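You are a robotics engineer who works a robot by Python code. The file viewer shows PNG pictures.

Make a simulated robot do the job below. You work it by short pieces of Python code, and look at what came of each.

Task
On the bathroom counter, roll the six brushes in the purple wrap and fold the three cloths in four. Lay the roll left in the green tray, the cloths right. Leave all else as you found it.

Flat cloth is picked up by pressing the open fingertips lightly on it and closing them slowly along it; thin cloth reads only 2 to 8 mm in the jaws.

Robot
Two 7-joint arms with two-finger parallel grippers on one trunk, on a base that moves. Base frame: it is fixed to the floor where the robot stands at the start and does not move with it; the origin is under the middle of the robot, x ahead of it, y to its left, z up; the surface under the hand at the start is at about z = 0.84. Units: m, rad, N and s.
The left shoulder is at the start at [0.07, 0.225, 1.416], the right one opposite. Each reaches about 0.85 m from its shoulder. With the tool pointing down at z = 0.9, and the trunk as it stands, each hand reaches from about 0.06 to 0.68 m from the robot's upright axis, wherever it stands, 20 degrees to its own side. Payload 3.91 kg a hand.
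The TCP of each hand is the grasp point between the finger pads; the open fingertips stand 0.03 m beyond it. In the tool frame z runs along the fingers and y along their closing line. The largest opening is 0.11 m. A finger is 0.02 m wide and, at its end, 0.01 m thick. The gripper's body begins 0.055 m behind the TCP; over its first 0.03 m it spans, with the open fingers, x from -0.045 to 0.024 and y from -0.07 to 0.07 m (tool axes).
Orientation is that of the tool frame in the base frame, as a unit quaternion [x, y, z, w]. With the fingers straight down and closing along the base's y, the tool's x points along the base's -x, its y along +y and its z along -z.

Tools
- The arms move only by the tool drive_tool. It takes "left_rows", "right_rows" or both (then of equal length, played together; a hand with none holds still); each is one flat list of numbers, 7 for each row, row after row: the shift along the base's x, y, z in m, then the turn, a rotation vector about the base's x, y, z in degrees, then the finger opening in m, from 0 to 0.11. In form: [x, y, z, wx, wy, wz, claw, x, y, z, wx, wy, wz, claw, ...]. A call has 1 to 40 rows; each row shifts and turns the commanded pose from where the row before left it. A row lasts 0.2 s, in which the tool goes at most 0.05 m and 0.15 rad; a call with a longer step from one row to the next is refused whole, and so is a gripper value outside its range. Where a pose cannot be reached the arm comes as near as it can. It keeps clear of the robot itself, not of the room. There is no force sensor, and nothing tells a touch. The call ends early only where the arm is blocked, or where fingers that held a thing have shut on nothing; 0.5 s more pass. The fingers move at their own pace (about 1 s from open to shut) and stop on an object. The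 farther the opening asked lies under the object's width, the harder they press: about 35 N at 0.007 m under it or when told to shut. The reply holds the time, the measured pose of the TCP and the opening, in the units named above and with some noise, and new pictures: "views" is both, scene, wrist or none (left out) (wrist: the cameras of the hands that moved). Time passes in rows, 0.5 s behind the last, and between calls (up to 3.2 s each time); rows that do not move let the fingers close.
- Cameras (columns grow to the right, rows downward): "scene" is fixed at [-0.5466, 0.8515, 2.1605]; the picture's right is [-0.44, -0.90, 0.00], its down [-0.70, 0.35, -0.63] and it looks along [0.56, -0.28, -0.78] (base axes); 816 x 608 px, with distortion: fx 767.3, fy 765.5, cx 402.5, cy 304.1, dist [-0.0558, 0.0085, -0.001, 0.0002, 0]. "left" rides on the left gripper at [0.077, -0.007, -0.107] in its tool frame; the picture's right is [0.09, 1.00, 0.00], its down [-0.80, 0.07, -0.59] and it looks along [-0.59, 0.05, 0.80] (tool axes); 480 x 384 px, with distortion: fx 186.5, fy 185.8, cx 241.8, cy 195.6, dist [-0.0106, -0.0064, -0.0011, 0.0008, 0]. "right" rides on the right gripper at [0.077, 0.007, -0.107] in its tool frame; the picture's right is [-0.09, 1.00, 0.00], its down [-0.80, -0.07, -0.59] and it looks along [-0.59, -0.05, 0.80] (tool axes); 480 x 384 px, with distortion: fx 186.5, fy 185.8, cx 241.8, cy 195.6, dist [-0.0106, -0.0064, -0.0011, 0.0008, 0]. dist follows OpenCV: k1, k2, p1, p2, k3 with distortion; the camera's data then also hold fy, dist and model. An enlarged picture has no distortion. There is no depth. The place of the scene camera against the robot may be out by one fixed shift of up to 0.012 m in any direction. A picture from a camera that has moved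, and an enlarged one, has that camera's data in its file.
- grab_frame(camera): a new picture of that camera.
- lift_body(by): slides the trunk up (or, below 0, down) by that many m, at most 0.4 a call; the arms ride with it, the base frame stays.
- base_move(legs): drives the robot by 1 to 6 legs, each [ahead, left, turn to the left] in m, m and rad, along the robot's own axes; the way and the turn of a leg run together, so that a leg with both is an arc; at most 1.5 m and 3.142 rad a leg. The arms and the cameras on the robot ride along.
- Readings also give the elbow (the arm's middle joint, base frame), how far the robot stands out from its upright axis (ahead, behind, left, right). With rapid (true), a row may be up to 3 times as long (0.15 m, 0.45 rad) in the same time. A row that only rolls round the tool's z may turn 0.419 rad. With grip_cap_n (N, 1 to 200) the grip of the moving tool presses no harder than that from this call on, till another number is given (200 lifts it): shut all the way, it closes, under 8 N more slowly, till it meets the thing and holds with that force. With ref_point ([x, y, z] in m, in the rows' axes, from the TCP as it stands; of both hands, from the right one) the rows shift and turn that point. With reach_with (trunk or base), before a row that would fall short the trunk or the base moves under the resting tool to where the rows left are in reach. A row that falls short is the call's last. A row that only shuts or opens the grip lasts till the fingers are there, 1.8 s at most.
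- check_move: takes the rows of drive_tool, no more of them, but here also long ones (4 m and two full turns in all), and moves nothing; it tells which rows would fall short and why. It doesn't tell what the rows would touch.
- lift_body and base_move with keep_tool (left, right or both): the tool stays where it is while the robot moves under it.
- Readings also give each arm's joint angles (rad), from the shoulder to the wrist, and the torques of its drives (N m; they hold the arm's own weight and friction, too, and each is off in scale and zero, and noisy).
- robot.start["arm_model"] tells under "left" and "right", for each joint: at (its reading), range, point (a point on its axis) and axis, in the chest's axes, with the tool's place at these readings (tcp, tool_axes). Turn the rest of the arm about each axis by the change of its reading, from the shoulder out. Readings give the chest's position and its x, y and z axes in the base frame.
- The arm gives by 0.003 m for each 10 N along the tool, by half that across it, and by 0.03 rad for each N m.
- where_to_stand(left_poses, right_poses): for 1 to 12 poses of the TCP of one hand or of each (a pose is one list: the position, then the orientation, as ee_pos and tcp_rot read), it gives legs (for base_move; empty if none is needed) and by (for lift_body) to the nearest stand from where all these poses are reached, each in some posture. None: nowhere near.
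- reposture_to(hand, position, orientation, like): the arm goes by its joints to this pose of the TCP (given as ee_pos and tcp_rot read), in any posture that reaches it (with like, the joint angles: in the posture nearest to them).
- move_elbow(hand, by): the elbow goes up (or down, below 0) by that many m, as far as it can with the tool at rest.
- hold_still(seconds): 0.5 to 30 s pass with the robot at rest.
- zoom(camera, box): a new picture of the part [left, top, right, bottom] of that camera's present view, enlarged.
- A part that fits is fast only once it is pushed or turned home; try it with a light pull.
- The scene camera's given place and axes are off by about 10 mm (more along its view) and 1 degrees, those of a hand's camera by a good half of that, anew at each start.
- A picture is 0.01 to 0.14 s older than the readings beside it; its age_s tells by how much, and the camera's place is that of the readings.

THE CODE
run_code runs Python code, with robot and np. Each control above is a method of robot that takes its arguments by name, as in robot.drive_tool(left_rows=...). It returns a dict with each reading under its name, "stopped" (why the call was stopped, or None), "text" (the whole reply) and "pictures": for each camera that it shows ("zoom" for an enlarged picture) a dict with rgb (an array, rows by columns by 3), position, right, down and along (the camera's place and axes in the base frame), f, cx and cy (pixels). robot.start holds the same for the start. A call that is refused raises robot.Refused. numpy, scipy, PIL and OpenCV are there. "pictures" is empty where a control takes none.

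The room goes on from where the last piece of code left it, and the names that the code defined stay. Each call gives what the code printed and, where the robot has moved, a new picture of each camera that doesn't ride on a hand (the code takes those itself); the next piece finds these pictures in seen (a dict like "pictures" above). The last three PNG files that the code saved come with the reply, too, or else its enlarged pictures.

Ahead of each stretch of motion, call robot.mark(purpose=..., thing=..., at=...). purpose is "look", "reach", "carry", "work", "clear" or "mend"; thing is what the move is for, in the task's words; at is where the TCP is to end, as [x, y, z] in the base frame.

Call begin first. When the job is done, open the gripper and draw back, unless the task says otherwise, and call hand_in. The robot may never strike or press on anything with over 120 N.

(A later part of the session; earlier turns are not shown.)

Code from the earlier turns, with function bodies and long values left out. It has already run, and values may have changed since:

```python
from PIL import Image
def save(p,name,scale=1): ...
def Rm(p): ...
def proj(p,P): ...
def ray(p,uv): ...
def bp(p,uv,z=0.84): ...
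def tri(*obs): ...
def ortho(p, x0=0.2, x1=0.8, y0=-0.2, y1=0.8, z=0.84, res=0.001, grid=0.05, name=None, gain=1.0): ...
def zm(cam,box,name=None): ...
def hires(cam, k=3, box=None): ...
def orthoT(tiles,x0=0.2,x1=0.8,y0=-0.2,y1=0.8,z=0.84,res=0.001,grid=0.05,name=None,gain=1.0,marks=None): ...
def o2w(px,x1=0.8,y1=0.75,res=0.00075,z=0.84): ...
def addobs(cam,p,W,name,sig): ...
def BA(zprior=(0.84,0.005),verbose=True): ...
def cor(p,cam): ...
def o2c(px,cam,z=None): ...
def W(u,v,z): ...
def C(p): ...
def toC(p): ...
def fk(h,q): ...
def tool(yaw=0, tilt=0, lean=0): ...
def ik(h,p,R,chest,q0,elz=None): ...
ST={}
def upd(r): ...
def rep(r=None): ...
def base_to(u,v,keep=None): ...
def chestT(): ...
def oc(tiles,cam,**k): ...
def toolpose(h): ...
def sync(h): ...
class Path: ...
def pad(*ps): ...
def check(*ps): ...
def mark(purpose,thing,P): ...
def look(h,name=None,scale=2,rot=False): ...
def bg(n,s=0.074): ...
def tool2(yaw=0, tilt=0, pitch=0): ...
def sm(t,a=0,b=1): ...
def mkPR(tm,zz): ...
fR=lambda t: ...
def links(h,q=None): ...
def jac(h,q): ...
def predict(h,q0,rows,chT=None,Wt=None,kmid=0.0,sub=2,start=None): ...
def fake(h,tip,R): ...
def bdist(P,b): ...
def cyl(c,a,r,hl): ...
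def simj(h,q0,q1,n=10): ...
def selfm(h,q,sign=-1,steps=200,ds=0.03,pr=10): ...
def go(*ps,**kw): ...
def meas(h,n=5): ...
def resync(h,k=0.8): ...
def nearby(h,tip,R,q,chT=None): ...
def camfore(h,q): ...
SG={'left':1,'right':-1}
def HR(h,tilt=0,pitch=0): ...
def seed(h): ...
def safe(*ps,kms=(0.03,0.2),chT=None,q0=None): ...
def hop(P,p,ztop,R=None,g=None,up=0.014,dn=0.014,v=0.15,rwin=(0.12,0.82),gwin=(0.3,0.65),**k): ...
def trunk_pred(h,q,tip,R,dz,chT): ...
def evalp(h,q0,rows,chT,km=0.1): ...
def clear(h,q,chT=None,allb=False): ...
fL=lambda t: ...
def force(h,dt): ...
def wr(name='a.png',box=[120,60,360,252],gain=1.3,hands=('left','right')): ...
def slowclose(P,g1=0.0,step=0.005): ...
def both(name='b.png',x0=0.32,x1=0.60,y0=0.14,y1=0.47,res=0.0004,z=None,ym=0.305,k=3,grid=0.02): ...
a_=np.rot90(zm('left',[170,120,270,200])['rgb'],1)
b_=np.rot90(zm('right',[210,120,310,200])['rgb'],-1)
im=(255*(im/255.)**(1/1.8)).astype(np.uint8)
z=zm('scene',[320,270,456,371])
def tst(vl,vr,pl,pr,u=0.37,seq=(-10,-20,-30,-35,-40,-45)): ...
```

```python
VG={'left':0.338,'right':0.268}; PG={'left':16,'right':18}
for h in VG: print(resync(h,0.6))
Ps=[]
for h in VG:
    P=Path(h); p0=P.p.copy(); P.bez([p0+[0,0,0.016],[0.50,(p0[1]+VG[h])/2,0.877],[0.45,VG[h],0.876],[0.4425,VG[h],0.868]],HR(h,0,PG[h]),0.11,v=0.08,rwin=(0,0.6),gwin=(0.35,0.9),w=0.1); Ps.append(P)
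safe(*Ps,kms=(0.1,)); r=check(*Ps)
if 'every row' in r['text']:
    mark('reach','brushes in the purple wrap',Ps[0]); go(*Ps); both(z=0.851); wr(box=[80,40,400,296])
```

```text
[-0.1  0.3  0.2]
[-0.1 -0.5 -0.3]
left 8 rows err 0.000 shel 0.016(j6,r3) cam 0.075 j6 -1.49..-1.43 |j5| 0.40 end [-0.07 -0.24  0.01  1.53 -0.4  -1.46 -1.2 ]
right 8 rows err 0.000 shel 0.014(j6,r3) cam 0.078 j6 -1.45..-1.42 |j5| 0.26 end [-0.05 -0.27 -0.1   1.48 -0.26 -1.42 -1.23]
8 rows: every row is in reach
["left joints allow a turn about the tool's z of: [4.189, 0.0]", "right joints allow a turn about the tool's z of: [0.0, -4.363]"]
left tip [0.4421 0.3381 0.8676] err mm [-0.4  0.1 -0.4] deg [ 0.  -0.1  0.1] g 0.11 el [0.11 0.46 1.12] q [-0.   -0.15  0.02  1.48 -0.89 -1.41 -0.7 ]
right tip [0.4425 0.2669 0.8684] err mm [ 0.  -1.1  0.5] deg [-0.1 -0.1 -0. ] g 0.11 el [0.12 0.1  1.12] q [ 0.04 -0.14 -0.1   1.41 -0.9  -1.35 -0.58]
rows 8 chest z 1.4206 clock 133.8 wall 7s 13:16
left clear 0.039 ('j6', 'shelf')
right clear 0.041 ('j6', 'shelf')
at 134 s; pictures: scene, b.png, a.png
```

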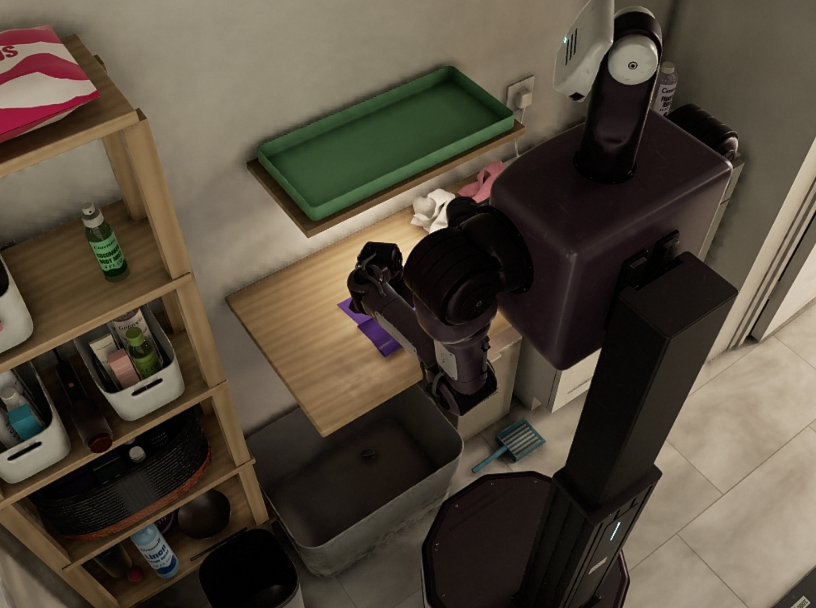

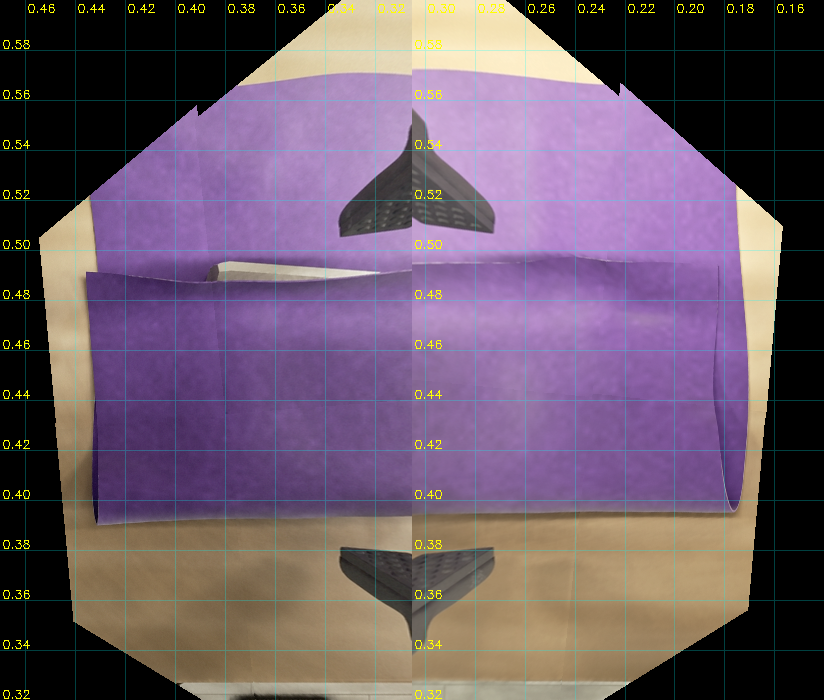

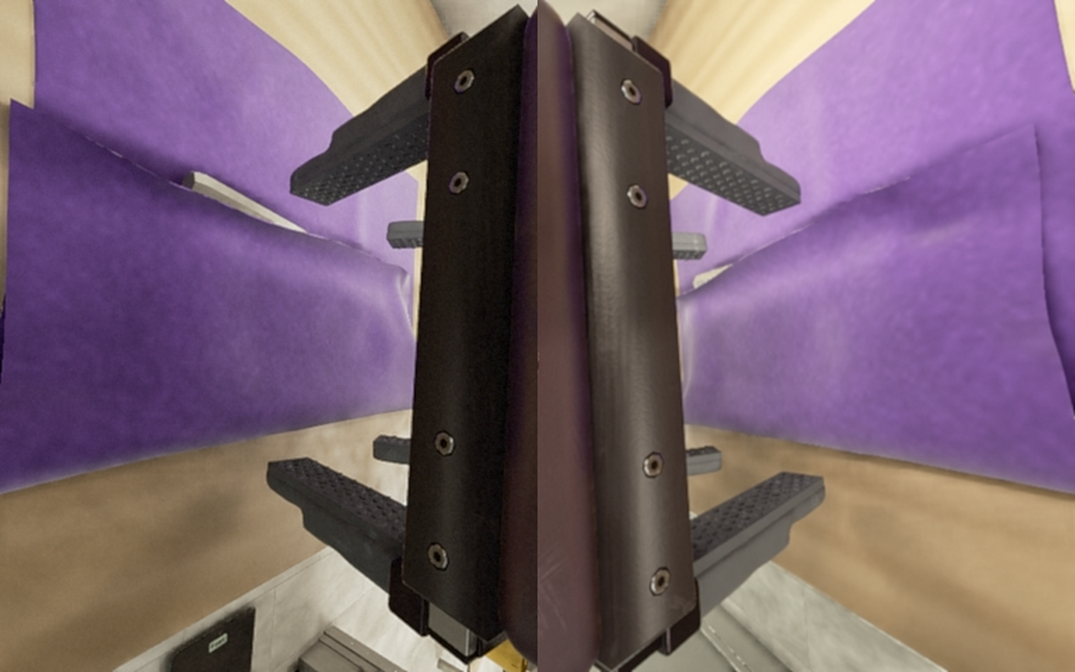

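```python
Ps=[]
for h,uc in (('left',0.4405),('right',0.437)):
    P=Path(h); P.bez([[uc,VG[h],0.865],[uc,VG[h],0.8455]],v=0.05,n=4); P.line([0.388+0.035,VG[h],0.8455],g=0.07,v=0.02,n=6,ease=False); Ps.append(P)
safe(*Ps,kms=(0.1,)); r=check(*Ps)
mark('work','brushes in the purple wrap',Ps[0]); go(*Ps,grip_cap_n=15); both(z=0.851); wr(box=[80,40,400,296])
```

```text
left 10 rows err 0.000 shel 0.043(j6,r1) cam 0.068 j6 -1.40..-1.29 |j5| 0.95 end [-0.01 -0.05 -0.07  1.43 -0.95 -1.29 -0.56]
right 10 rows err 0.000 shel 0.044(j6,r1) cam 0.070 j6 -1.33..-1.21 |j5| 0.94 end [ 0.05 -0.02 -0.24  1.37 -0.94 -1.21 -0.42]
10 rows: every row is in reach
["left joints allow a turn about the tool's z of: [4.189, -0.524]", "right joints allow a turn about the tool's z of: [0.349, -4.363]"]
left tip [0.4229 0.3377 0.8457] err mm [-0.1 -0.2  0.2] deg [-0.1 -0.  -0.3] g 0.0895 el [0.1  0.48 1.12] q [-0.05 -0.09 -0.05  1.47 -0.85 -1.33 -0.69]
right tip [0.424  0.2668 0.8458] err mm [ 1.  -1.1  0.4] deg [-0.1  0.1 -0.1] g 0.0832 el [0.11 0.09 1.12] q [ 0.   -0.08 -0.17  1.4  -0.84 -1.27 -0.58]
rows 10 chest z 1.4207 clock 136.3 wall 18s 13:17
left clear 0.066 ('j6', 'shelf')
right clear 0.066 ('j6', 'shelf')
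at 138 s; pictures: scene, b.png, a.png
```

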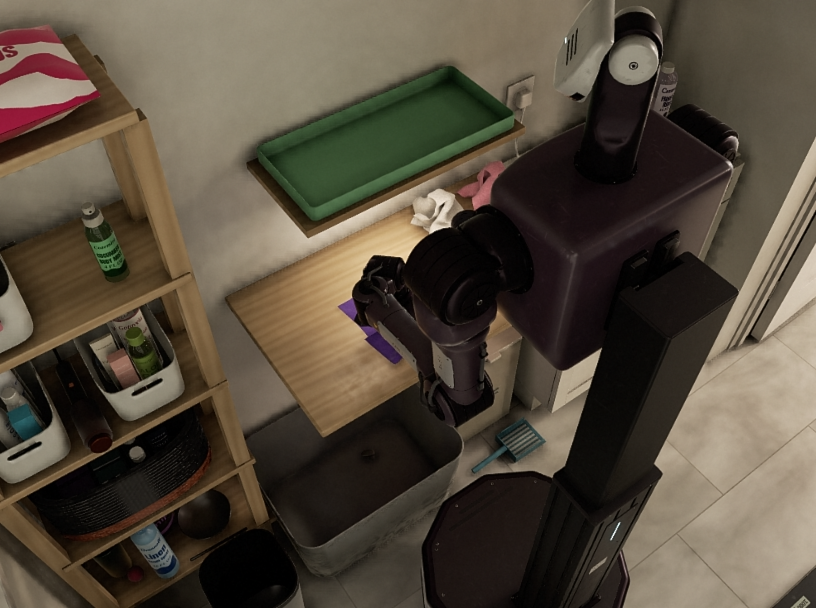

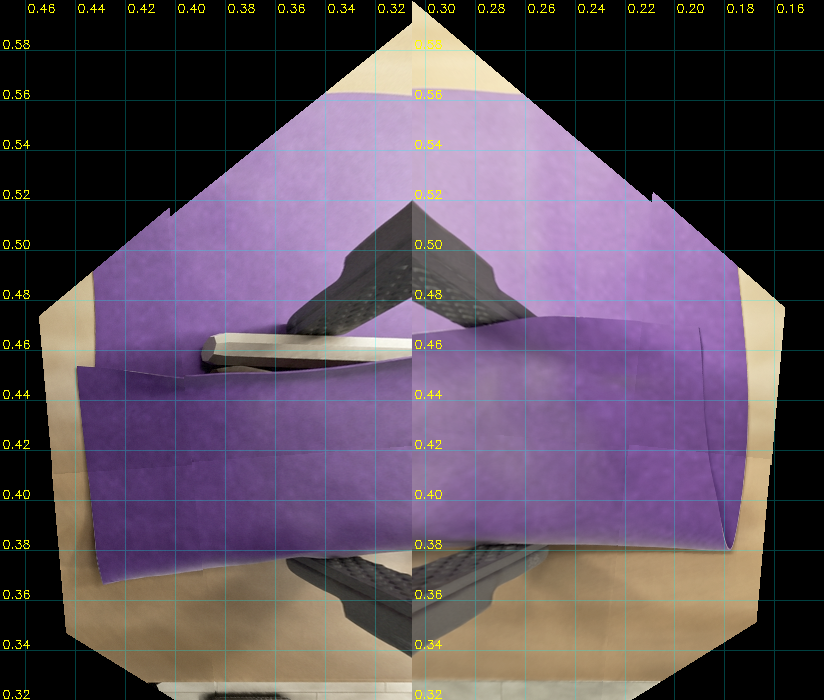

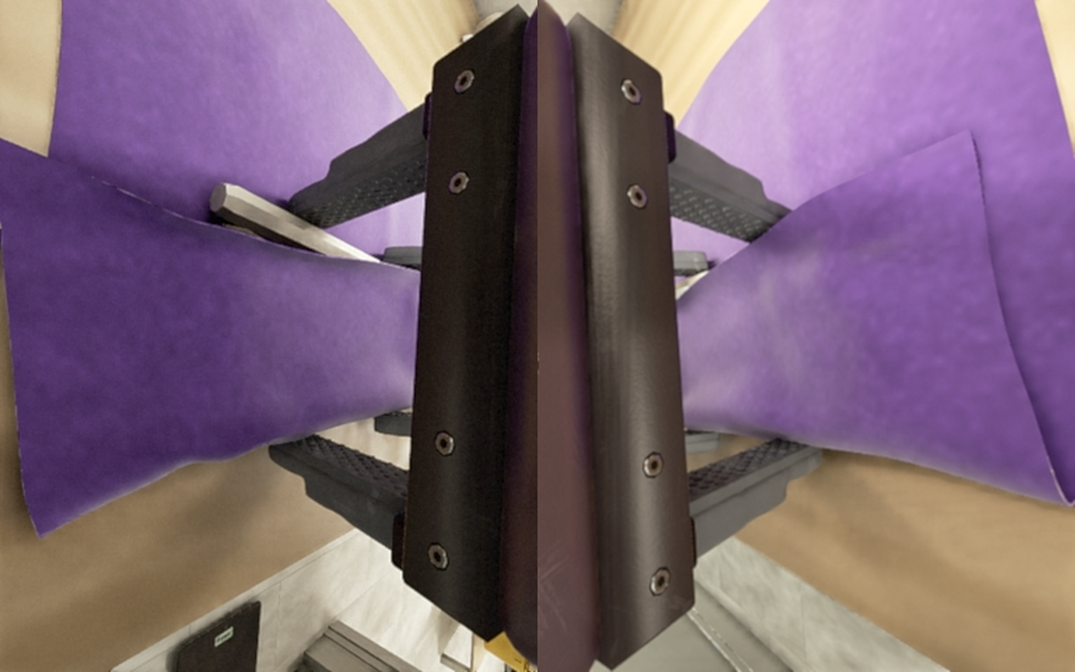

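```python
Ps=[Path(h).by([0,0,-0.0024],g=0.06,n=2,ease=False).by([-0.001,0,0],n=2,ease=False) for h in VG]
mark('work','brushes in the purple wrap',Ps[0]); go(*Ps,grip_cap_n=28); wr(box=[80,40,400,296])
```

```text
["left joints allow a turn about the tool's z of: [4.189, -0.524]", "right joints allow a turn about the tool's z of: [0.349, -4.363]"]
left tip [0.4229 0.3382 0.8453] err mm [0.8 0.2 2.2] deg [-0.1 -0.2 -0.1] g 0.0876 el [0.1  0.48 1.12] q [-0.05 -0.09 -0.05  1.47 -0.84 -1.32 -0.69]
right tip [0.4231 0.2675 0.8454] err mm [ 1.2 -0.6  2.3] deg [0.2 0.1 0.2] g 0.0801 el [0.11 0.09 1.12] q [ 0.   -0.08 -0.17  1.4  -0.85 -1.26 -0.59]
rows 4 chest z 1.4208 clock 138.6 wall 18s 13:19
left clear 0.068 ('j6', 'shelf')
right clear 0.068 ('j6', 'shelf')
at 139 s; pictures: scene, a.png
```

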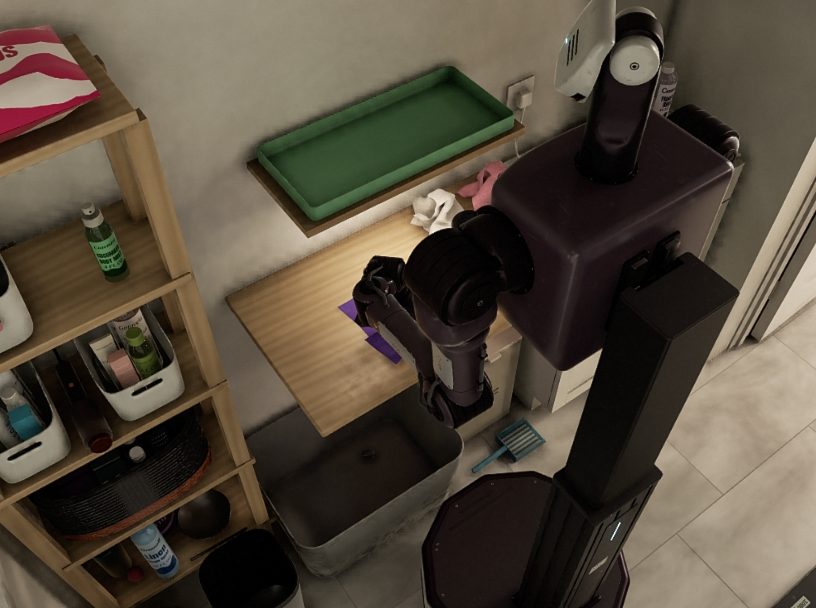

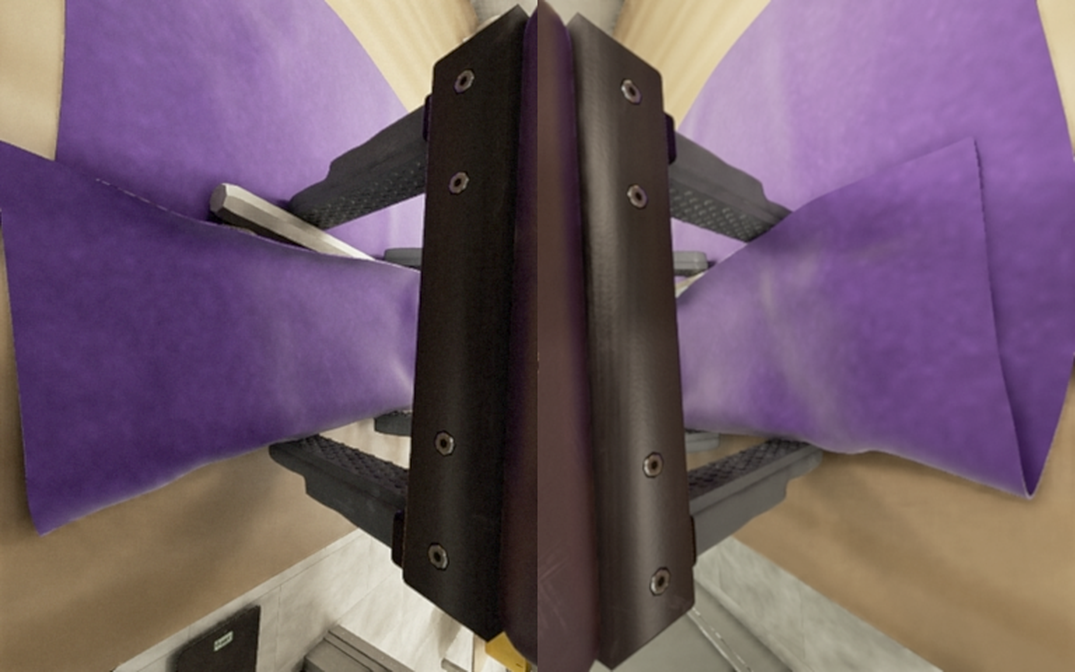

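```python
Ps=[]
for h in VG:
    g=ST[h+'_grip_width']; P=Path(h); u,v,_=P.p
    P.line([u,v,0.8455],g=g+0.006,n=1,ease=False).line([u,v,0.8475],n=1,ease=False).line([u,v,0.8497],n=1,ease=False); Ps.append(P)
mark('work','brushes in the purple wrap',Ps[0]); go(*Ps,grip_cap_n=15)
Ps=[Path(h).grip(0.055) for h in VG]; go(*Ps)
Ps=[Path(h).line(np.r_[Path(h).p[:2],0.8448],n=4,ease=False) for h in VG]; go(*Ps); wr(box=[80,40,400,296])
```

```text
["left joints allow a turn about the tool's z of: [4.189, -0.524]", "right joints allow a turn about the tool's z of: [0.349, -4.363]"]
left tip [0.4219 0.3381 0.8496] err mm [-0.1  0.2 -0.1] deg [-0.1 -0.1  0.1] g 0.0935 el [0.09 0.48 1.12] q [-0.06 -0.1  -0.04  1.48 -0.86 -1.34 -0.68]
right tip [0.4225 0.267  0.8498] err mm [ 0.5 -1.   0.1] deg [ 0.  -0.1  0.2] g 0.086 el [0.11 0.09 1.12] q [-0.01 -0.09 -0.16  1.42 -0.86 -1.28 -0.58]
rows 3 chest z 1.4206 clock 140.6 wall 14s 13:20
left clear 0.064 ('j6', 'shelf')
right clear 0.064 ('j6', 'shelf')
["left joints allow a turn about the tool's z of: [4.189, -0.524]", "right joints allow a turn about the tool's z of: [0.349, -4.363]"]
left tip [0.4219 0.3382 0.8505] err mm [-0.1  0.3  0.8] deg [-0.1  0.  -0. ] g 0.0887 el [0.09 0.47 1.12] q [-0.05 -0.11 -0.03  1.48 -0.87 -1.34 -0.69]
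right tip [0.4223 0.2669 0.8507] err mm [ 0.4 -1.1  1. ] deg [-0.   0.2 -0.1] g 0.0812 el [0.11 0.09 1.12] q [-0.01 -0.09 -0.16  1.42 -0.86 -1.28 -0.57]
rows 1 chest z 1.4207 clock 146.3 wall 70s 13:21
left clear 0.063 ('j6', 'shelf')
right clear 0.063 ('j6', 'shelf')
["left joints allow a turn about the tool's z of: [4.189, -0.524]", "right joints allow a turn about the tool's z of: [0.349, -4.363]"]
left tip [0.4228 0.3384 0.849 ] err mm [0.6 0.6 4.2] deg [-0.2 -0.4  0.1] g 0.0887 el [0.1  0.48 1.12] q [-0.05 -0.1  -0.04  1.48 -0.86 -1.33 -0.68]
right tip [0.424  0.2673 0.8491] err mm [ 1.7 -0.8  4.3] deg [ 0.2 -0.5 -0.2] g 0.0814 el [0.11 0.08 1.12] q [-0.   -0.08 -0.17  1.41 -0.85 -1.26 -0.58]
rows 4 chest z 1.4209 clock 147.4 wall 13s 13:21
left clear 0.064 ('j6', 'shelf')
right clear 0.065 ('j6', 'shelf')
at 148 s; pictures: scene, a.png
```

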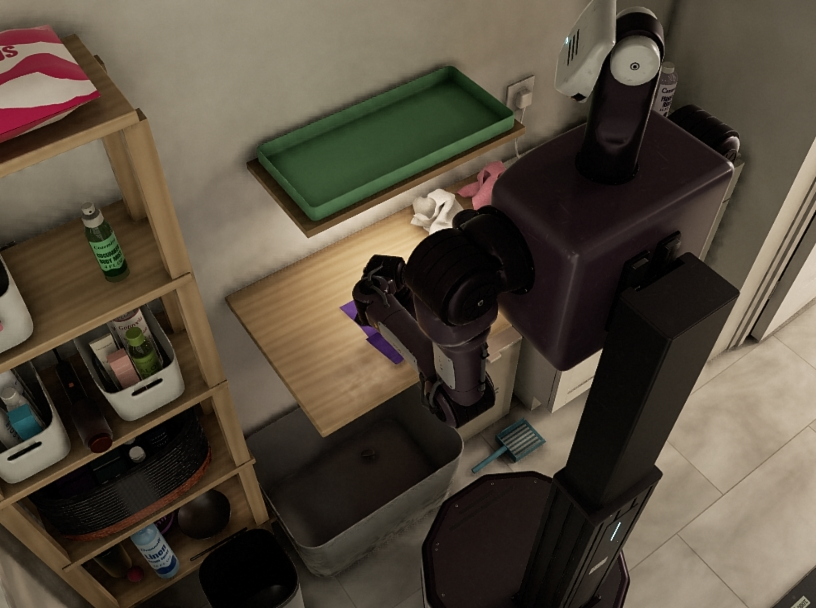

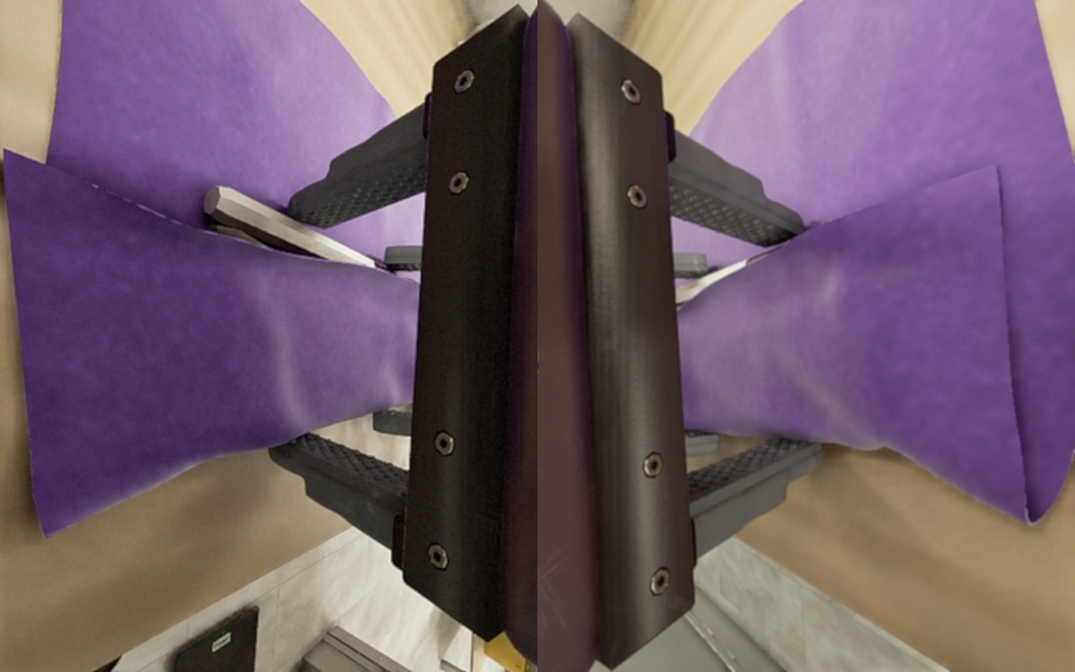

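```python
Ps=[]
for h in VG:
    g=ST[h+'_grip_width']; P=Path(h); u,v,_=P.p
    P.line([u,v,0.8495],g=g+0.004,n=1,ease=False).line([u,v,0.852],g=g+0.012,n=2,ease=False).line([u,v,0.868],v=0.06,ease=(False,True)); Ps.append(P)
mark('clear','brushes in the purple wrap',Ps[0]); go(*Ps); both(z=0.846,x1=0.62)
for h in VG: print(resync(h,0.6))
VH={'left':0.375,'right':0.235}
cT=chestT()
for dz in (0,-0.05):
  for pit in (0,8):
    Ps=[]
    for h in VG:
        P=Path(h); P.bez([[0.48,VH[h],0.87],[0.548,VH[h],0.865],[0.548,VH[h],0.842]],HR(h,0,pit),0.03,v=0.1,rwin=(0,0.7),gwin=(0.1,0.6)); Ps.append(P)
        q0=trunk_pred(h,ST[h+'_joint angles'],Path(h).p,Path(h).R,dz,cT) if dz else None
        print(dz,pit,end=' '); safe(P,kms=(0.15,),chT=(cT[0]+[0,0,dz],cT[1]),q0=q0)
    if dz==0: check(*Ps)
```

```text
["left joints allow a turn about the tool's z of: [4.189, 0.0]", "right joints allow a turn about the tool's z of: [0.175, -4.363]"]
left tip [0.4215 0.3382 0.8681] err mm [-0.4  0.3  0.1] deg [-0.2  0.1  0. ] g 0.1003 el [0.09 0.46 1.12] q [-0.07 -0.16  0.02  1.54 -0.92 -1.41 -0.68]
right tip [0.4222 0.2673 0.8682] err mm [ 0.1 -0.8  0.2] deg [ 0.2 -0.1  0.2] g 0.0933 el [0.1  0.1  1.12] q [-0.02 -0.13 -0.11  1.48 -0.92 -1.34 -0.56]
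rows 5 chest z 1.4206 clock 149.3 wall 14s 13:27
left clear 0.049 ('j6', 'shelf')
right clear 0.048 ('j6', 'shelf')
[-0.4  0.3  0.1]
[ 0.1 -0.8  0.2]
0 0 left 9 rows err 0.000 shel 0.006(j5,r7) cam 0.065 j6 -1.44..-1.31 |j5| 0.92 end [ 0.45  0.01 -0.32  0.94 -0.63 -1.31 -0.66]
0 0 right 9 rows err 0.000 shel 0.002(j5,r7) cam 0.066 j6 -1.39..-1.27 |j5| 0.91 end [ 0.53 -0.06 -0.44  0.82 -0.61 -1.27 -0.57]
9 rows: every row is in reach
0 8 left 9 rows err 0.000 shel 0.017(j5,r7) cam 0.066 j6 -1.43..-1.26 |j5| 0.93 end [ 0.42  0.   -0.16  0.95 -0.73 -1.26 -0.7 ]
0 8 right 9 rows err 0.000 shel 0.009(j5,r7) cam 0.068 j6 -1.36..-1.20 |j5| 0.92 end [ 0.49 -0.05 -0.31  0.85 -0.71 -1.2  -0.59]
9 rows: every row is in reach
-0.05 0 left 9 rows err 0.000 shel 0.022(j5,r6) cam 0.056 j6 -1.64..-1.52 |j5| 0.94 end [ 0.37 -0.05 -0.2   1.15 -0.58 -1.52 -0.78]
-0.05 0 right 9 rows err 0.000 shel 0.020(j5,r6) cam 0.055 j6 -1.59..-1.48 |j5| 1.00 end [ 0.45 -0.1  -0.32  1.04 -0.61 -1.48 -0.64]
-0.05 8 left 9 rows err 0.000 shel 0.024(j6,r6) cam 0.057 j6 -1.63..-1.49 |j5| 0.94 end [ 0.34 -0.1  -0.01  1.17 -0.64 -1.49 -0.88]
-0.05 8 right 9 rows err 0.000 shel 0.025(j5,r7) cam 0.057 j6 -1.58..-1.44 |j5| 1.00 end [ 0.4  -0.12 -0.16  1.07 -0.68 -1.44 -0.71]
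at 149 s; pictures: scene, b.png
```

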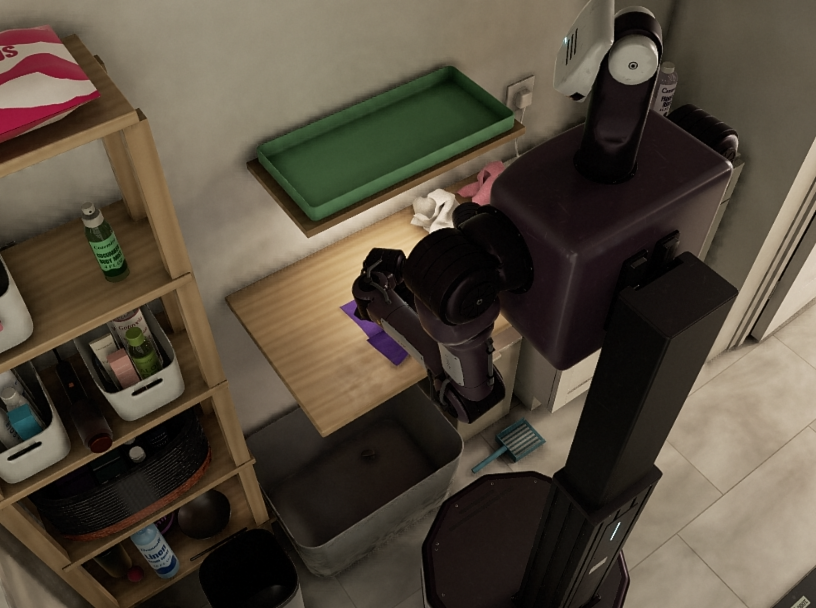

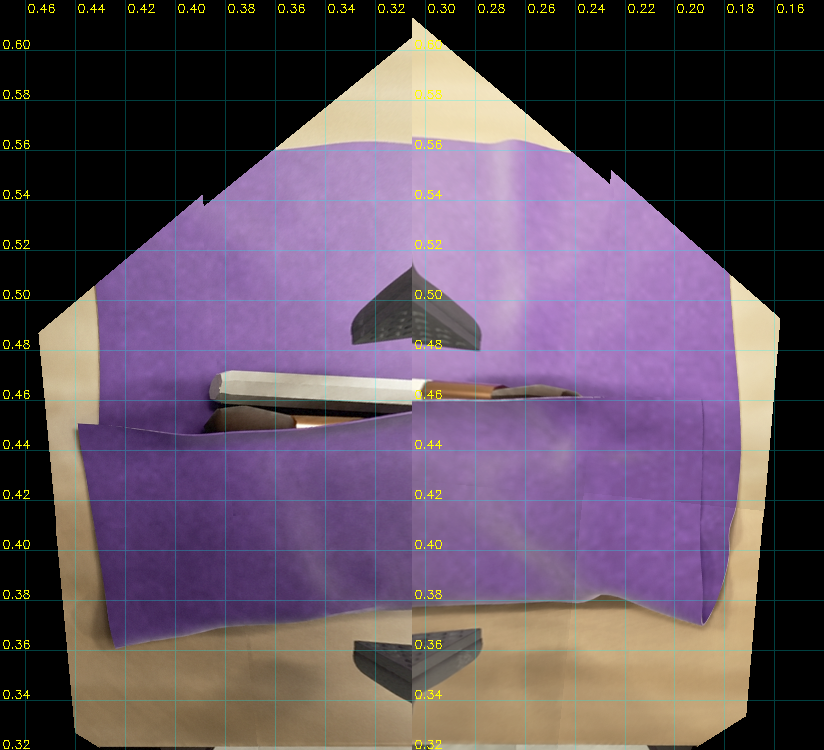

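```python
for pit in (3,8):
  P1s=[Path(h).bez([[0.47,VH[h],0.872],[0.535,VH[h],0.864]],HR(h,20,pit),0.03,v=0.1,gwin=(0,0.35),rwin=(0.25,1)) for h in VG]
  check(*P1s)
  for P1 in P1s:
    h=P1.h; Q=safe(P1,kms=(0.15,))
    for dz in (-0.06,-0.09):
        q=trunk_pred(h,Q[-1],P1.p,P1.R,dz,cT); c2=(cT[0]+[0,0,dz],cT[1])
        P=fake(h,P1.p,P1.R).bez([[0.548,VH[h],0.858],[0.548,VH[h],0.842]],HR(h,0,pit),v=0.1); print('   ',pit,dz,end=' '); Q2=safe(P,kms=(0.15,),chT=c2,q0=q)
        P=fake(h,P.p,P.R).bez([[0.535,VH[h],0.87],[0.49,VH[h],0.92],[0.445,VH[h],0.95]],HR(h,45,pit),v=0.1,rwin=(0,0.7)); print('      lift',end=' '); safe(P,kms=(0.15,),chT=c2,q0=Q2[-1])
```

```text
8 rows: every row is in reach
left 8 rows err 0.000 shel 0.025(j6,r6) cam 0.066 j6 -1.42..-1.08 |j5| 0.95 end [ 0.21  0.29 -0.59  1.42 -0.43 -1.08 -0.54]
    3 -0.06 left 4 rows err 0.000 shel 0.019(j5,r2) cam 0.060 j6 -1.50..-1.29 |j5| 0.89 end [ 0.4  -0.05 -0.11  1.13 -0.89 -1.5  -0.56]
      lift left 10 rows err 0.000 shel 0.019(j6,r3) cam 0.062 j6 -1.47..-1.09 |j5| 0.88 end [ 0.57  0.84 -1.64  2.15  0.75 -1.17 -0.67]
    3 -0.09 left 4 rows err 0.000 shel 0.026(j6,r1) cam 0.053 j6 -1.63..-1.40 |j5| 0.86 end [ 0.37 -0.12 -0.03  1.24 -0.83 -1.63 -0.67]
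      lift left 10 rows err 0.000 shel 0.019(j6,r3) cam 0.055 j6 -1.60..-1.16 |j5| 0.82 end [ 0.71  0.89 -1.7   2.24  0.62 -1.26 -0.52]
right 8 rows err 0.000 shel 0.024(j6,r6) cam 0.069 j6 -1.35..-1.10 |j5| 0.96 end [ 0.32  0.23 -0.75  1.34 -0.41 -1.1  -0.44]
    3 -0.06 right 4 rows err 0.000 shel 0.018(j5,r2) cam 0.062 j6 -1.48..-1.30 |j5| 0.79 end [ 0.45 -0.1  -0.24  1.05 -0.79 -1.48 -0.53]
      lift right 10 rows err 0.000 shel 0.018(j5,r2) cam 0.063 j6 -1.45..-1.19 |j5| 0.78 end [ 0.89  0.66 -1.89  2.09  0.48 -1.34 -0.23]
    3 -0.09 right 4 rows err 0.000 shel 0.026(j6,r1) cam 0.055 j6 -1.60..-1.40 |j5| 0.77 end [ 0.42 -0.15 -0.17  1.16 -0.75 -1.6  -0.61]
      lift right 10 rows err 0.000 shel 0.020(j6,r3) cam 0.056 j6 -1.57..-1.25 |j5| 0.74 end [ 0.88  0.71 -1.76  2.17  0.23 -1.4  -0.09]
8 rows: every row is in reach
left 8 rows err 0.000 shel 0.028(j6,r5) cam 0.066 j6 -1.42..-1.01 |j5| 0.95 end [ 0.17  0.26 -0.47  1.43 -0.51 -1.01 -0.59]
    8 -0.06 left 4 rows err 0.000 shel 0.018(j5,r2) cam 0.065 j6 -1.40..-1.20 |j5| 1.13 end [ 0.45 -0.02 -0.06  1.06 -1.13 -1.4  -0.37]
      lift left 10 rows err 0.000 shel 0.016(j5,r2) cam 0.067 j6 -1.37..-0.95 |j5| 1.13 end [ 0.23  0.88 -1.25  2.18  0.52 -1.02 -0.7 ]
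    8 -0.09 left 4 rows err 0.000 shel 0.028(j6,r1) cam 0.054 j6 -1.60..-1.32 |j5| 1.14 end [ 0.41 -0.14  0.1   1.17 -1.12 -1.6  -0.49]
      lift left 10 rows err 0.000 shel 0.021(j6,r3) cam 0.056 j6 -1.56..-1.02 |j5| 1.11 end [ 0.27  0.91 -1.23  2.26  0.46 -1.09 -0.65]
right 8 rows err 0.000 shel 0.027(j6,r6) cam 0.069 j6 -1.35..-1.02 |j5| 0.96 end [ 0.27  0.23 -0.66  1.36 -0.47 -1.02 -0.47]
    8 -0.06 right 4 rows err 0.000 shel 0.019(j5,r2) cam 0.066 j6 -1.39..-1.22 |j5| 0.99 end [ 0.48 -0.08 -0.18  1.02 -0.99 -1.39 -0.39]
      lift right 10 rows err 0.000 shel 0.017(j5,r2) cam 0.067 j6 -1.37..-1.07 |j5| 0.98 end [ 0.61  0.73 -1.65  2.1   0.62 -1.17 -0.56]
    8 -0.09 right 4 rows err 0.000 shel 0.028(j6,r1) cam 0.056 j6 -1.55..-1.33 |j5| 0.99 end [ 0.43 -0.16 -0.06  1.13 -0.97 -1.55 -0.48]
      lift right 10 rows err 0.000 shel 0.021(j6,r3) cam 0.058 j6 -1.52..-1.14 |j5| 0.96 end [ 0.71  0.77 -1.66  2.19  0.47 -1.25 -0.41]
at 149 s; pictures: scene
```

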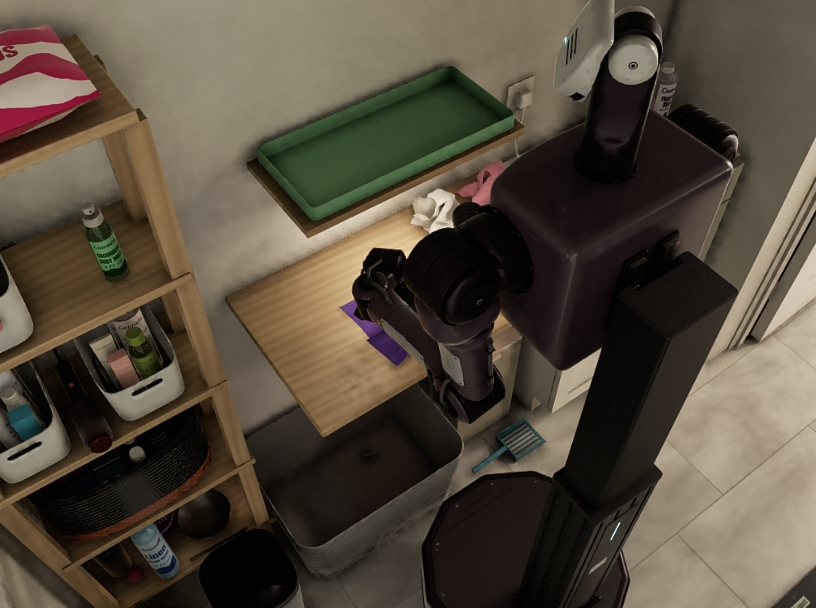

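```python
P1s=[Path(h).bez([[0.47,VH[h],0.872],[0.535,VH[h],0.862]],HR(h,22,0),0.03,v=0.1,gwin=(0,0.35),rwin=(0.2,1)) for h in VG]
safe(*P1s,kms=(0.15,)); r=check(*P1s)
mark('reach','purple wrap, far edge',P1s[0]); go(*P1s)
cT=chestT()
for P1 in P1s:
    h=P1.h; Qs=selfm(h,ST[h+'_joint angles'],pr=12)
    for i in (0,len(Qs)*2//3):
      for dz in (-0.03,-0.07):
        q=trunk_pred(h,Qs[i],P1.p,P1.R,dz,cT); c2=(cT[0]+[0,0,dz],cT[1])
        P=fake(h,P1.p,P1.R).bez([[0.548,VH[h],0.855],[0.548,VH[h],0.842]],HR(h,0,0),v=0.1); print('   ',i,dz,end=' '); Q2=safe(P,kms=(0.15,),chT=c2,q0=q)
both(z=0.842,x0=0.42,x1=0.62)
```

```text
left 8 rows err 0.000 shel 0.028(j6,r5) cam 0.066 j6 -1.42..-1.09 |j5| 0.95 end [ 0.25  0.33 -0.71  1.43 -0.33 -1.09 -0.51]
right 8 rows err 0.000 shel 0.026(j6,r5) cam 0.069 j6 -1.34..-1.11 |j5| 0.96 end [ 0.35  0.25 -0.86  1.34 -0.32 -1.11 -0.41]
8 rows: every row is in reach
["left joints allow a turn about the tool's z of: [4.363, -1.92]", "right joints allow a turn about the tool's z of: [1.92, -4.363]"]
left tip [0.5353 0.3753 0.8622] err mm [0.3 0.3 0.2] deg [-0.1 -0.1 -0.1] g 0.0649 el [0.17 0.58 1.14] q [ 0.21  0.3  -0.68  1.45 -0.26 -1.11 -0.61]
right tip [0.5353 0.235  0.8618] err mm [ 0.4  0.1 -0.2] deg [-0.3  0.1  0. ] g 0.0614 el [ 0.19 -0.    1.14] q [ 0.31  0.24 -0.83  1.37 -0.25 -1.13 -0.51]
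rows 8 chest z 1.4206 clock 151.4 wall 15s 13:29
left clear 0.033 ('j6', 'shelf')
right clear 0.032 ('j6', 'shelf')
0 [ 0.2   0.3  -0.67  1.45 -0.25 -1.11 -0.63] el [0.165 0.579 1.14 ] 0.033 ('j6', 'shelf')
12 [ 0.13  0.21 -0.58  1.46 -0.06 -1.13 -0.9 ] el [0.145 0.556 1.13 ] 0.036 ('j6', 'shelf')
24 [ 0.07  0.11 -0.5   1.46  0.13 -1.12 -1.18] el [0.13  0.528 1.124] 0.041 ('j6', 'shelf')
36 [ 0.03  0.   -0.42  1.45  0.31 -1.1  -1.45] el [0.119 0.497 1.122] 0.050 ('j6', 'shelf')
37 [ 0.03 -0.01 -0.41  1.45  0.33 -1.09 -1.47] el [0.118 0.494 1.122] 0.051 ('j6', 'shelf')
    0 -0.03 left 5 rows err 0.000 shel 0.016(j5,r3) cam 0.065 j6 -1.42..-1.21 |j5| 0.70 end [ 0.41 -0.01 -0.25  1.05 -0.7  -1.42 -0.64]
    0 -0.07 left 5 rows err 0.000 shel 0.028(j5,r3) cam 0.058 j6 -1.58..-1.33 |j5| 0.66 end [ 0.37 -0.07 -0.15  1.21 -0.66 -1.58 -0.74]
    25 -0.03 left 5 rows err 0.000 shel 0.027(j5,r3) cam 0.070 j6 -1.47..-1.25 |j5| 0.33 end [ 0.35 -0.05 -0.23  1.12 -0.33 -1.47 -1.  ]
    25 -0.07 left 5 rows err 0.000 shel 0.033(j6,r2) cam 0.067 j6 -1.59..-1.36 |j5| 0.27 end [ 0.32 -0.08 -0.21  1.26 -0.27 -1.59 -1.07]
0 [ 0.3   0.23 -0.82  1.37 -0.23 -1.13 -0.53] el [ 0.19  -0.001  1.142] 0.032 ('j6', 'shelf')
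12 [ 0.23  0.17 -0.73  1.38 -0.03 -1.15 -0.8 ] el [0.169 0.017 1.133] 0.035 ('j6', 'shelf')
24 [ 0.16  0.09 -0.66  1.37  0.17 -1.14 -1.07] el [0.153 0.04  1.127] 0.040 ('j6', 'shelf')
36 [ 0.12 -0.01 -0.58  1.36  0.36 -1.11 -1.34] el [0.139 0.068 1.124] 0.046 ('j6', 'shelf')
39 [ 0.1  -0.04 -0.56  1.35  0.4  -1.1  -1.41] el [0.136 0.076 1.124] 0.049 ('j6', 'shelf')
    0 -0.03 right 5 rows err 0.000 shel 0.015(j5,r3) cam 0.066 j6 -1.40..-1.23 |j5| 0.62 end [ 0.48 -0.08 -0.37  0.96 -0.62 -1.4  -0.6 ]
    0 -0.07 right 5 rows err 0.000 shel 0.027(j5,r3) cam 0.059 j6 -1.55..-1.35 |j5| 0.59 end [ 0.42 -0.12 -0.28  1.12 -0.59 -1.55 -0.69]
    26 -0.03 right 5 rows err 0.000 shel 0.026(j5,r3) cam 0.070 j6 -1.45..-1.26 |j5| 0.27 end [ 0.41 -0.12 -0.35  1.03 -0.27 -1.45 -0.94]
    26 -0.07 right 5 rows err 0.000 shel 0.033(j6,r2) cam 0.066 j6 -1.57..-1.37 |j5| 0.22 end [ 0.38 -0.13 -0.32  1.17 -0.22 -1.57 -1.01]
at 153 s; pictures: scene, b.png
```

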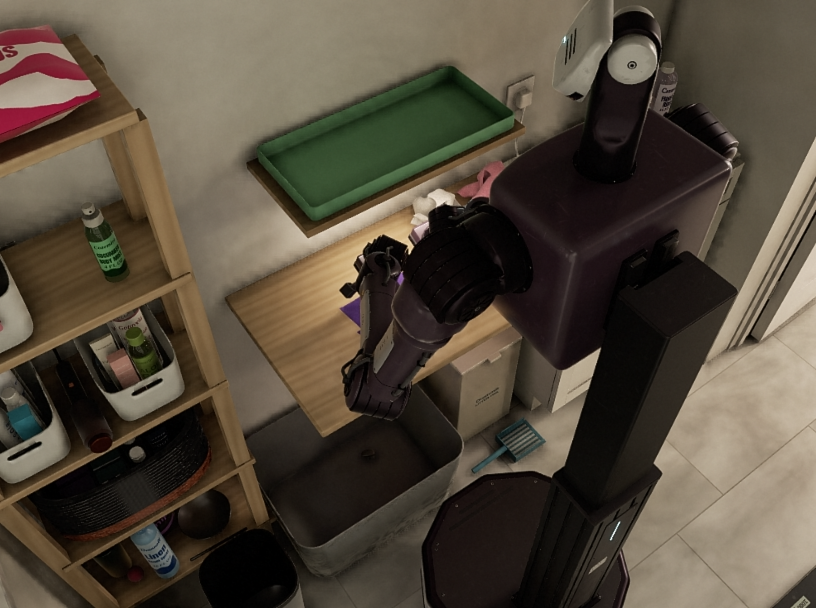

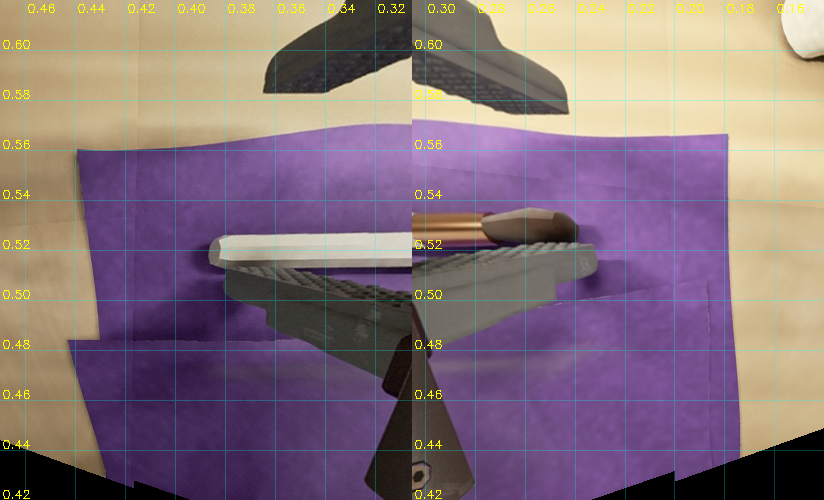

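```python
r=upd(robot.hold_still(seconds=0.5)); print(ST['left_grip_width'],ST['right_grip_width'])
wr(box=[40,40,400,328])
a=oc(hires('left',3,[0,0,400,256]),'left',x0=0.32,x1=0.62,y0=0.305,y1=0.47,res=0.0004,z=0.848,grid=0.02,gain=1.3)
b=oc(hires('right',3,[80,0,480,256]),'right',x0=0.32,x1=0.62,y0=0.14,y1=0.305,res=0.0004,z=0.848,grid=0.02,gain=1.3)
Image.fromarray(np.hstack([a,b])).save('b.png')
```

```text
0.0297 0.0304
at 153 s; pictures: scene, a.png, b.png
```

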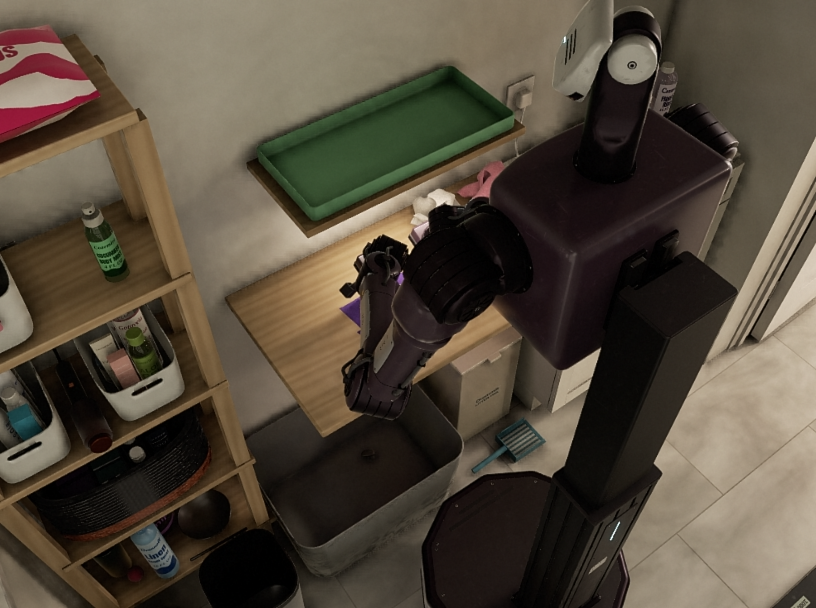

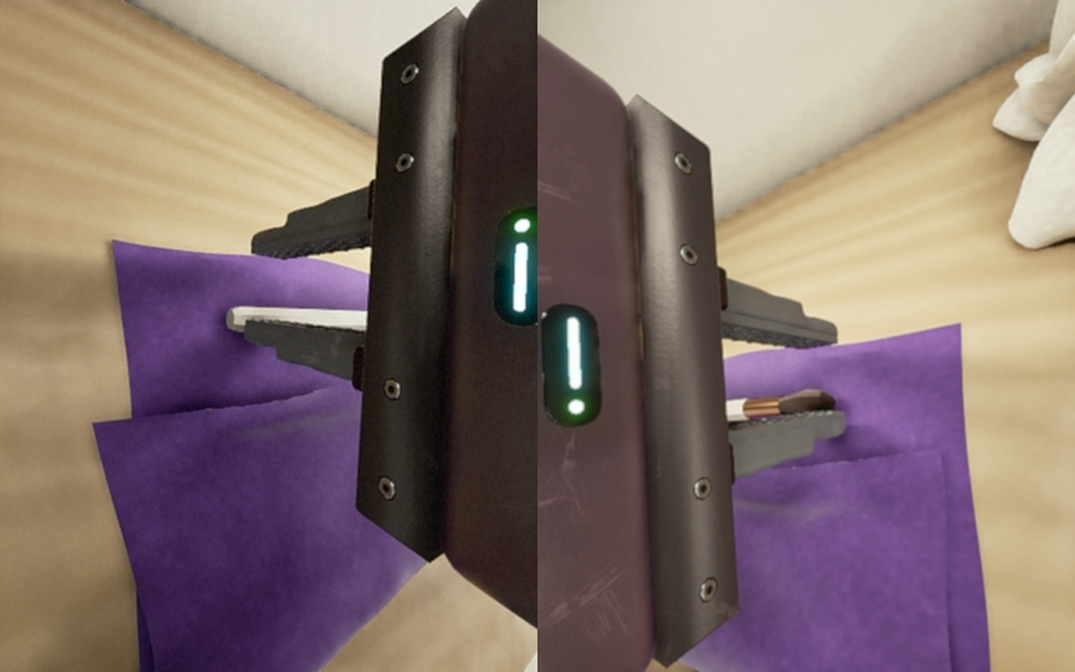

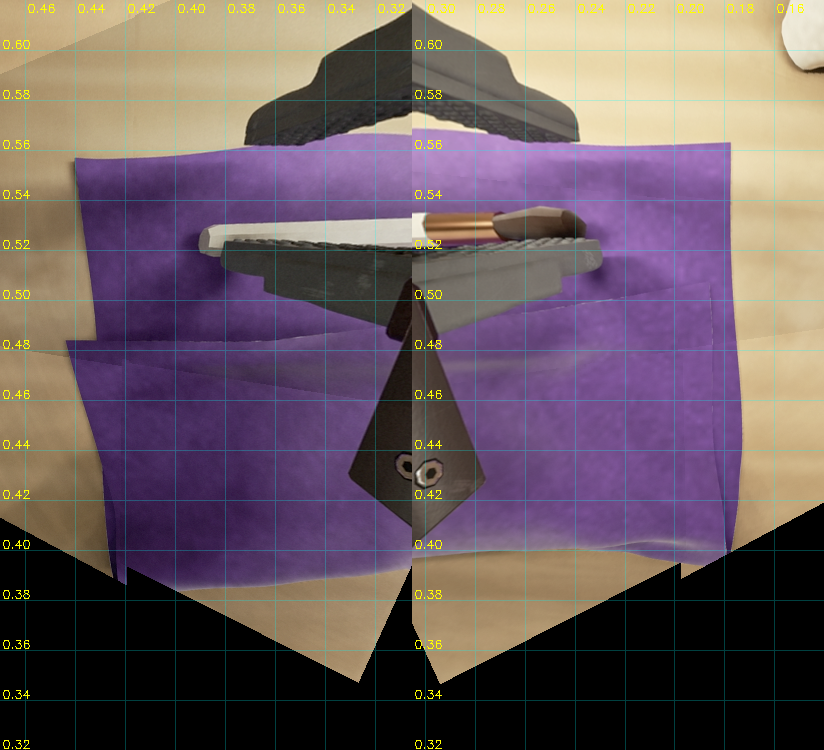

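```python
Ps=[]
for h in VG:
    P=Path(h); v=VH[h]-0.005*SG[h]
    P.bez([[0.53,v,0.872],[0.485,v,0.872],[0.478,v,0.8572]],HR(h,18,0),0.0,v=0.08,gwin=(0.1,0.3)).line([0.42,v,0.8572],v=0.05).line([0.418,v,0.872],v=0.08); Ps.append(P)
safe(*Ps,kms=(0.15,)); r=check(*Ps)
mark('mend','purple wrap, first flap',Ps[0]); go(*Ps,grip_cap_n=200); both(z=0.85,x0=0.31,x1=0.60)
```

```text
left 17 rows err 0.000 shel 0.030(j6,r1) cam 0.074 j6 -1.20..-1.12 |j5| 0.44 end [ 0.07  0.5  -0.8   1.77 -0.44 -1.2  -0.24]
right 17 rows err 0.000 shel 0.029(j6,r1) cam 0.072 j6 -1.27..-1.15 |j5| 0.36 end [ 0.17  0.39 -0.94  1.69 -0.36 -1.27 -0.25]
17 rows: every row is in reach
["left joints allow a turn about the tool's z of: [4.538, -2.618]", "right joints allow a turn about the tool's z of: [2.618, -4.712]"]
left tip [0.418  0.3705 0.8722] err mm [-0.1  0.5  0.2] deg [ 0.1 -0.2 -0.1] g 0.0 el [0.1  0.62 1.14] q [-0.02  0.45 -0.75  1.79 -0.22 -1.23 -0.52]
right tip [0.418  0.2391 0.8716] err mm [-0.  -0.8 -0.4] deg [-0.3 -0.1  0. ] g 0.0 el [ 0.13 -0.04  1.14] q [ 0.11  0.38 -0.91  1.71 -0.21 -1.28 -0.42]
rows 17 chest z 1.4206 clock 157.2 wall 17s 13:32
left clear 0.092 ('body', 'counter')
right clear 0.092 ('body', 'counter')
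at 157 s; pictures: scene, b.png
```

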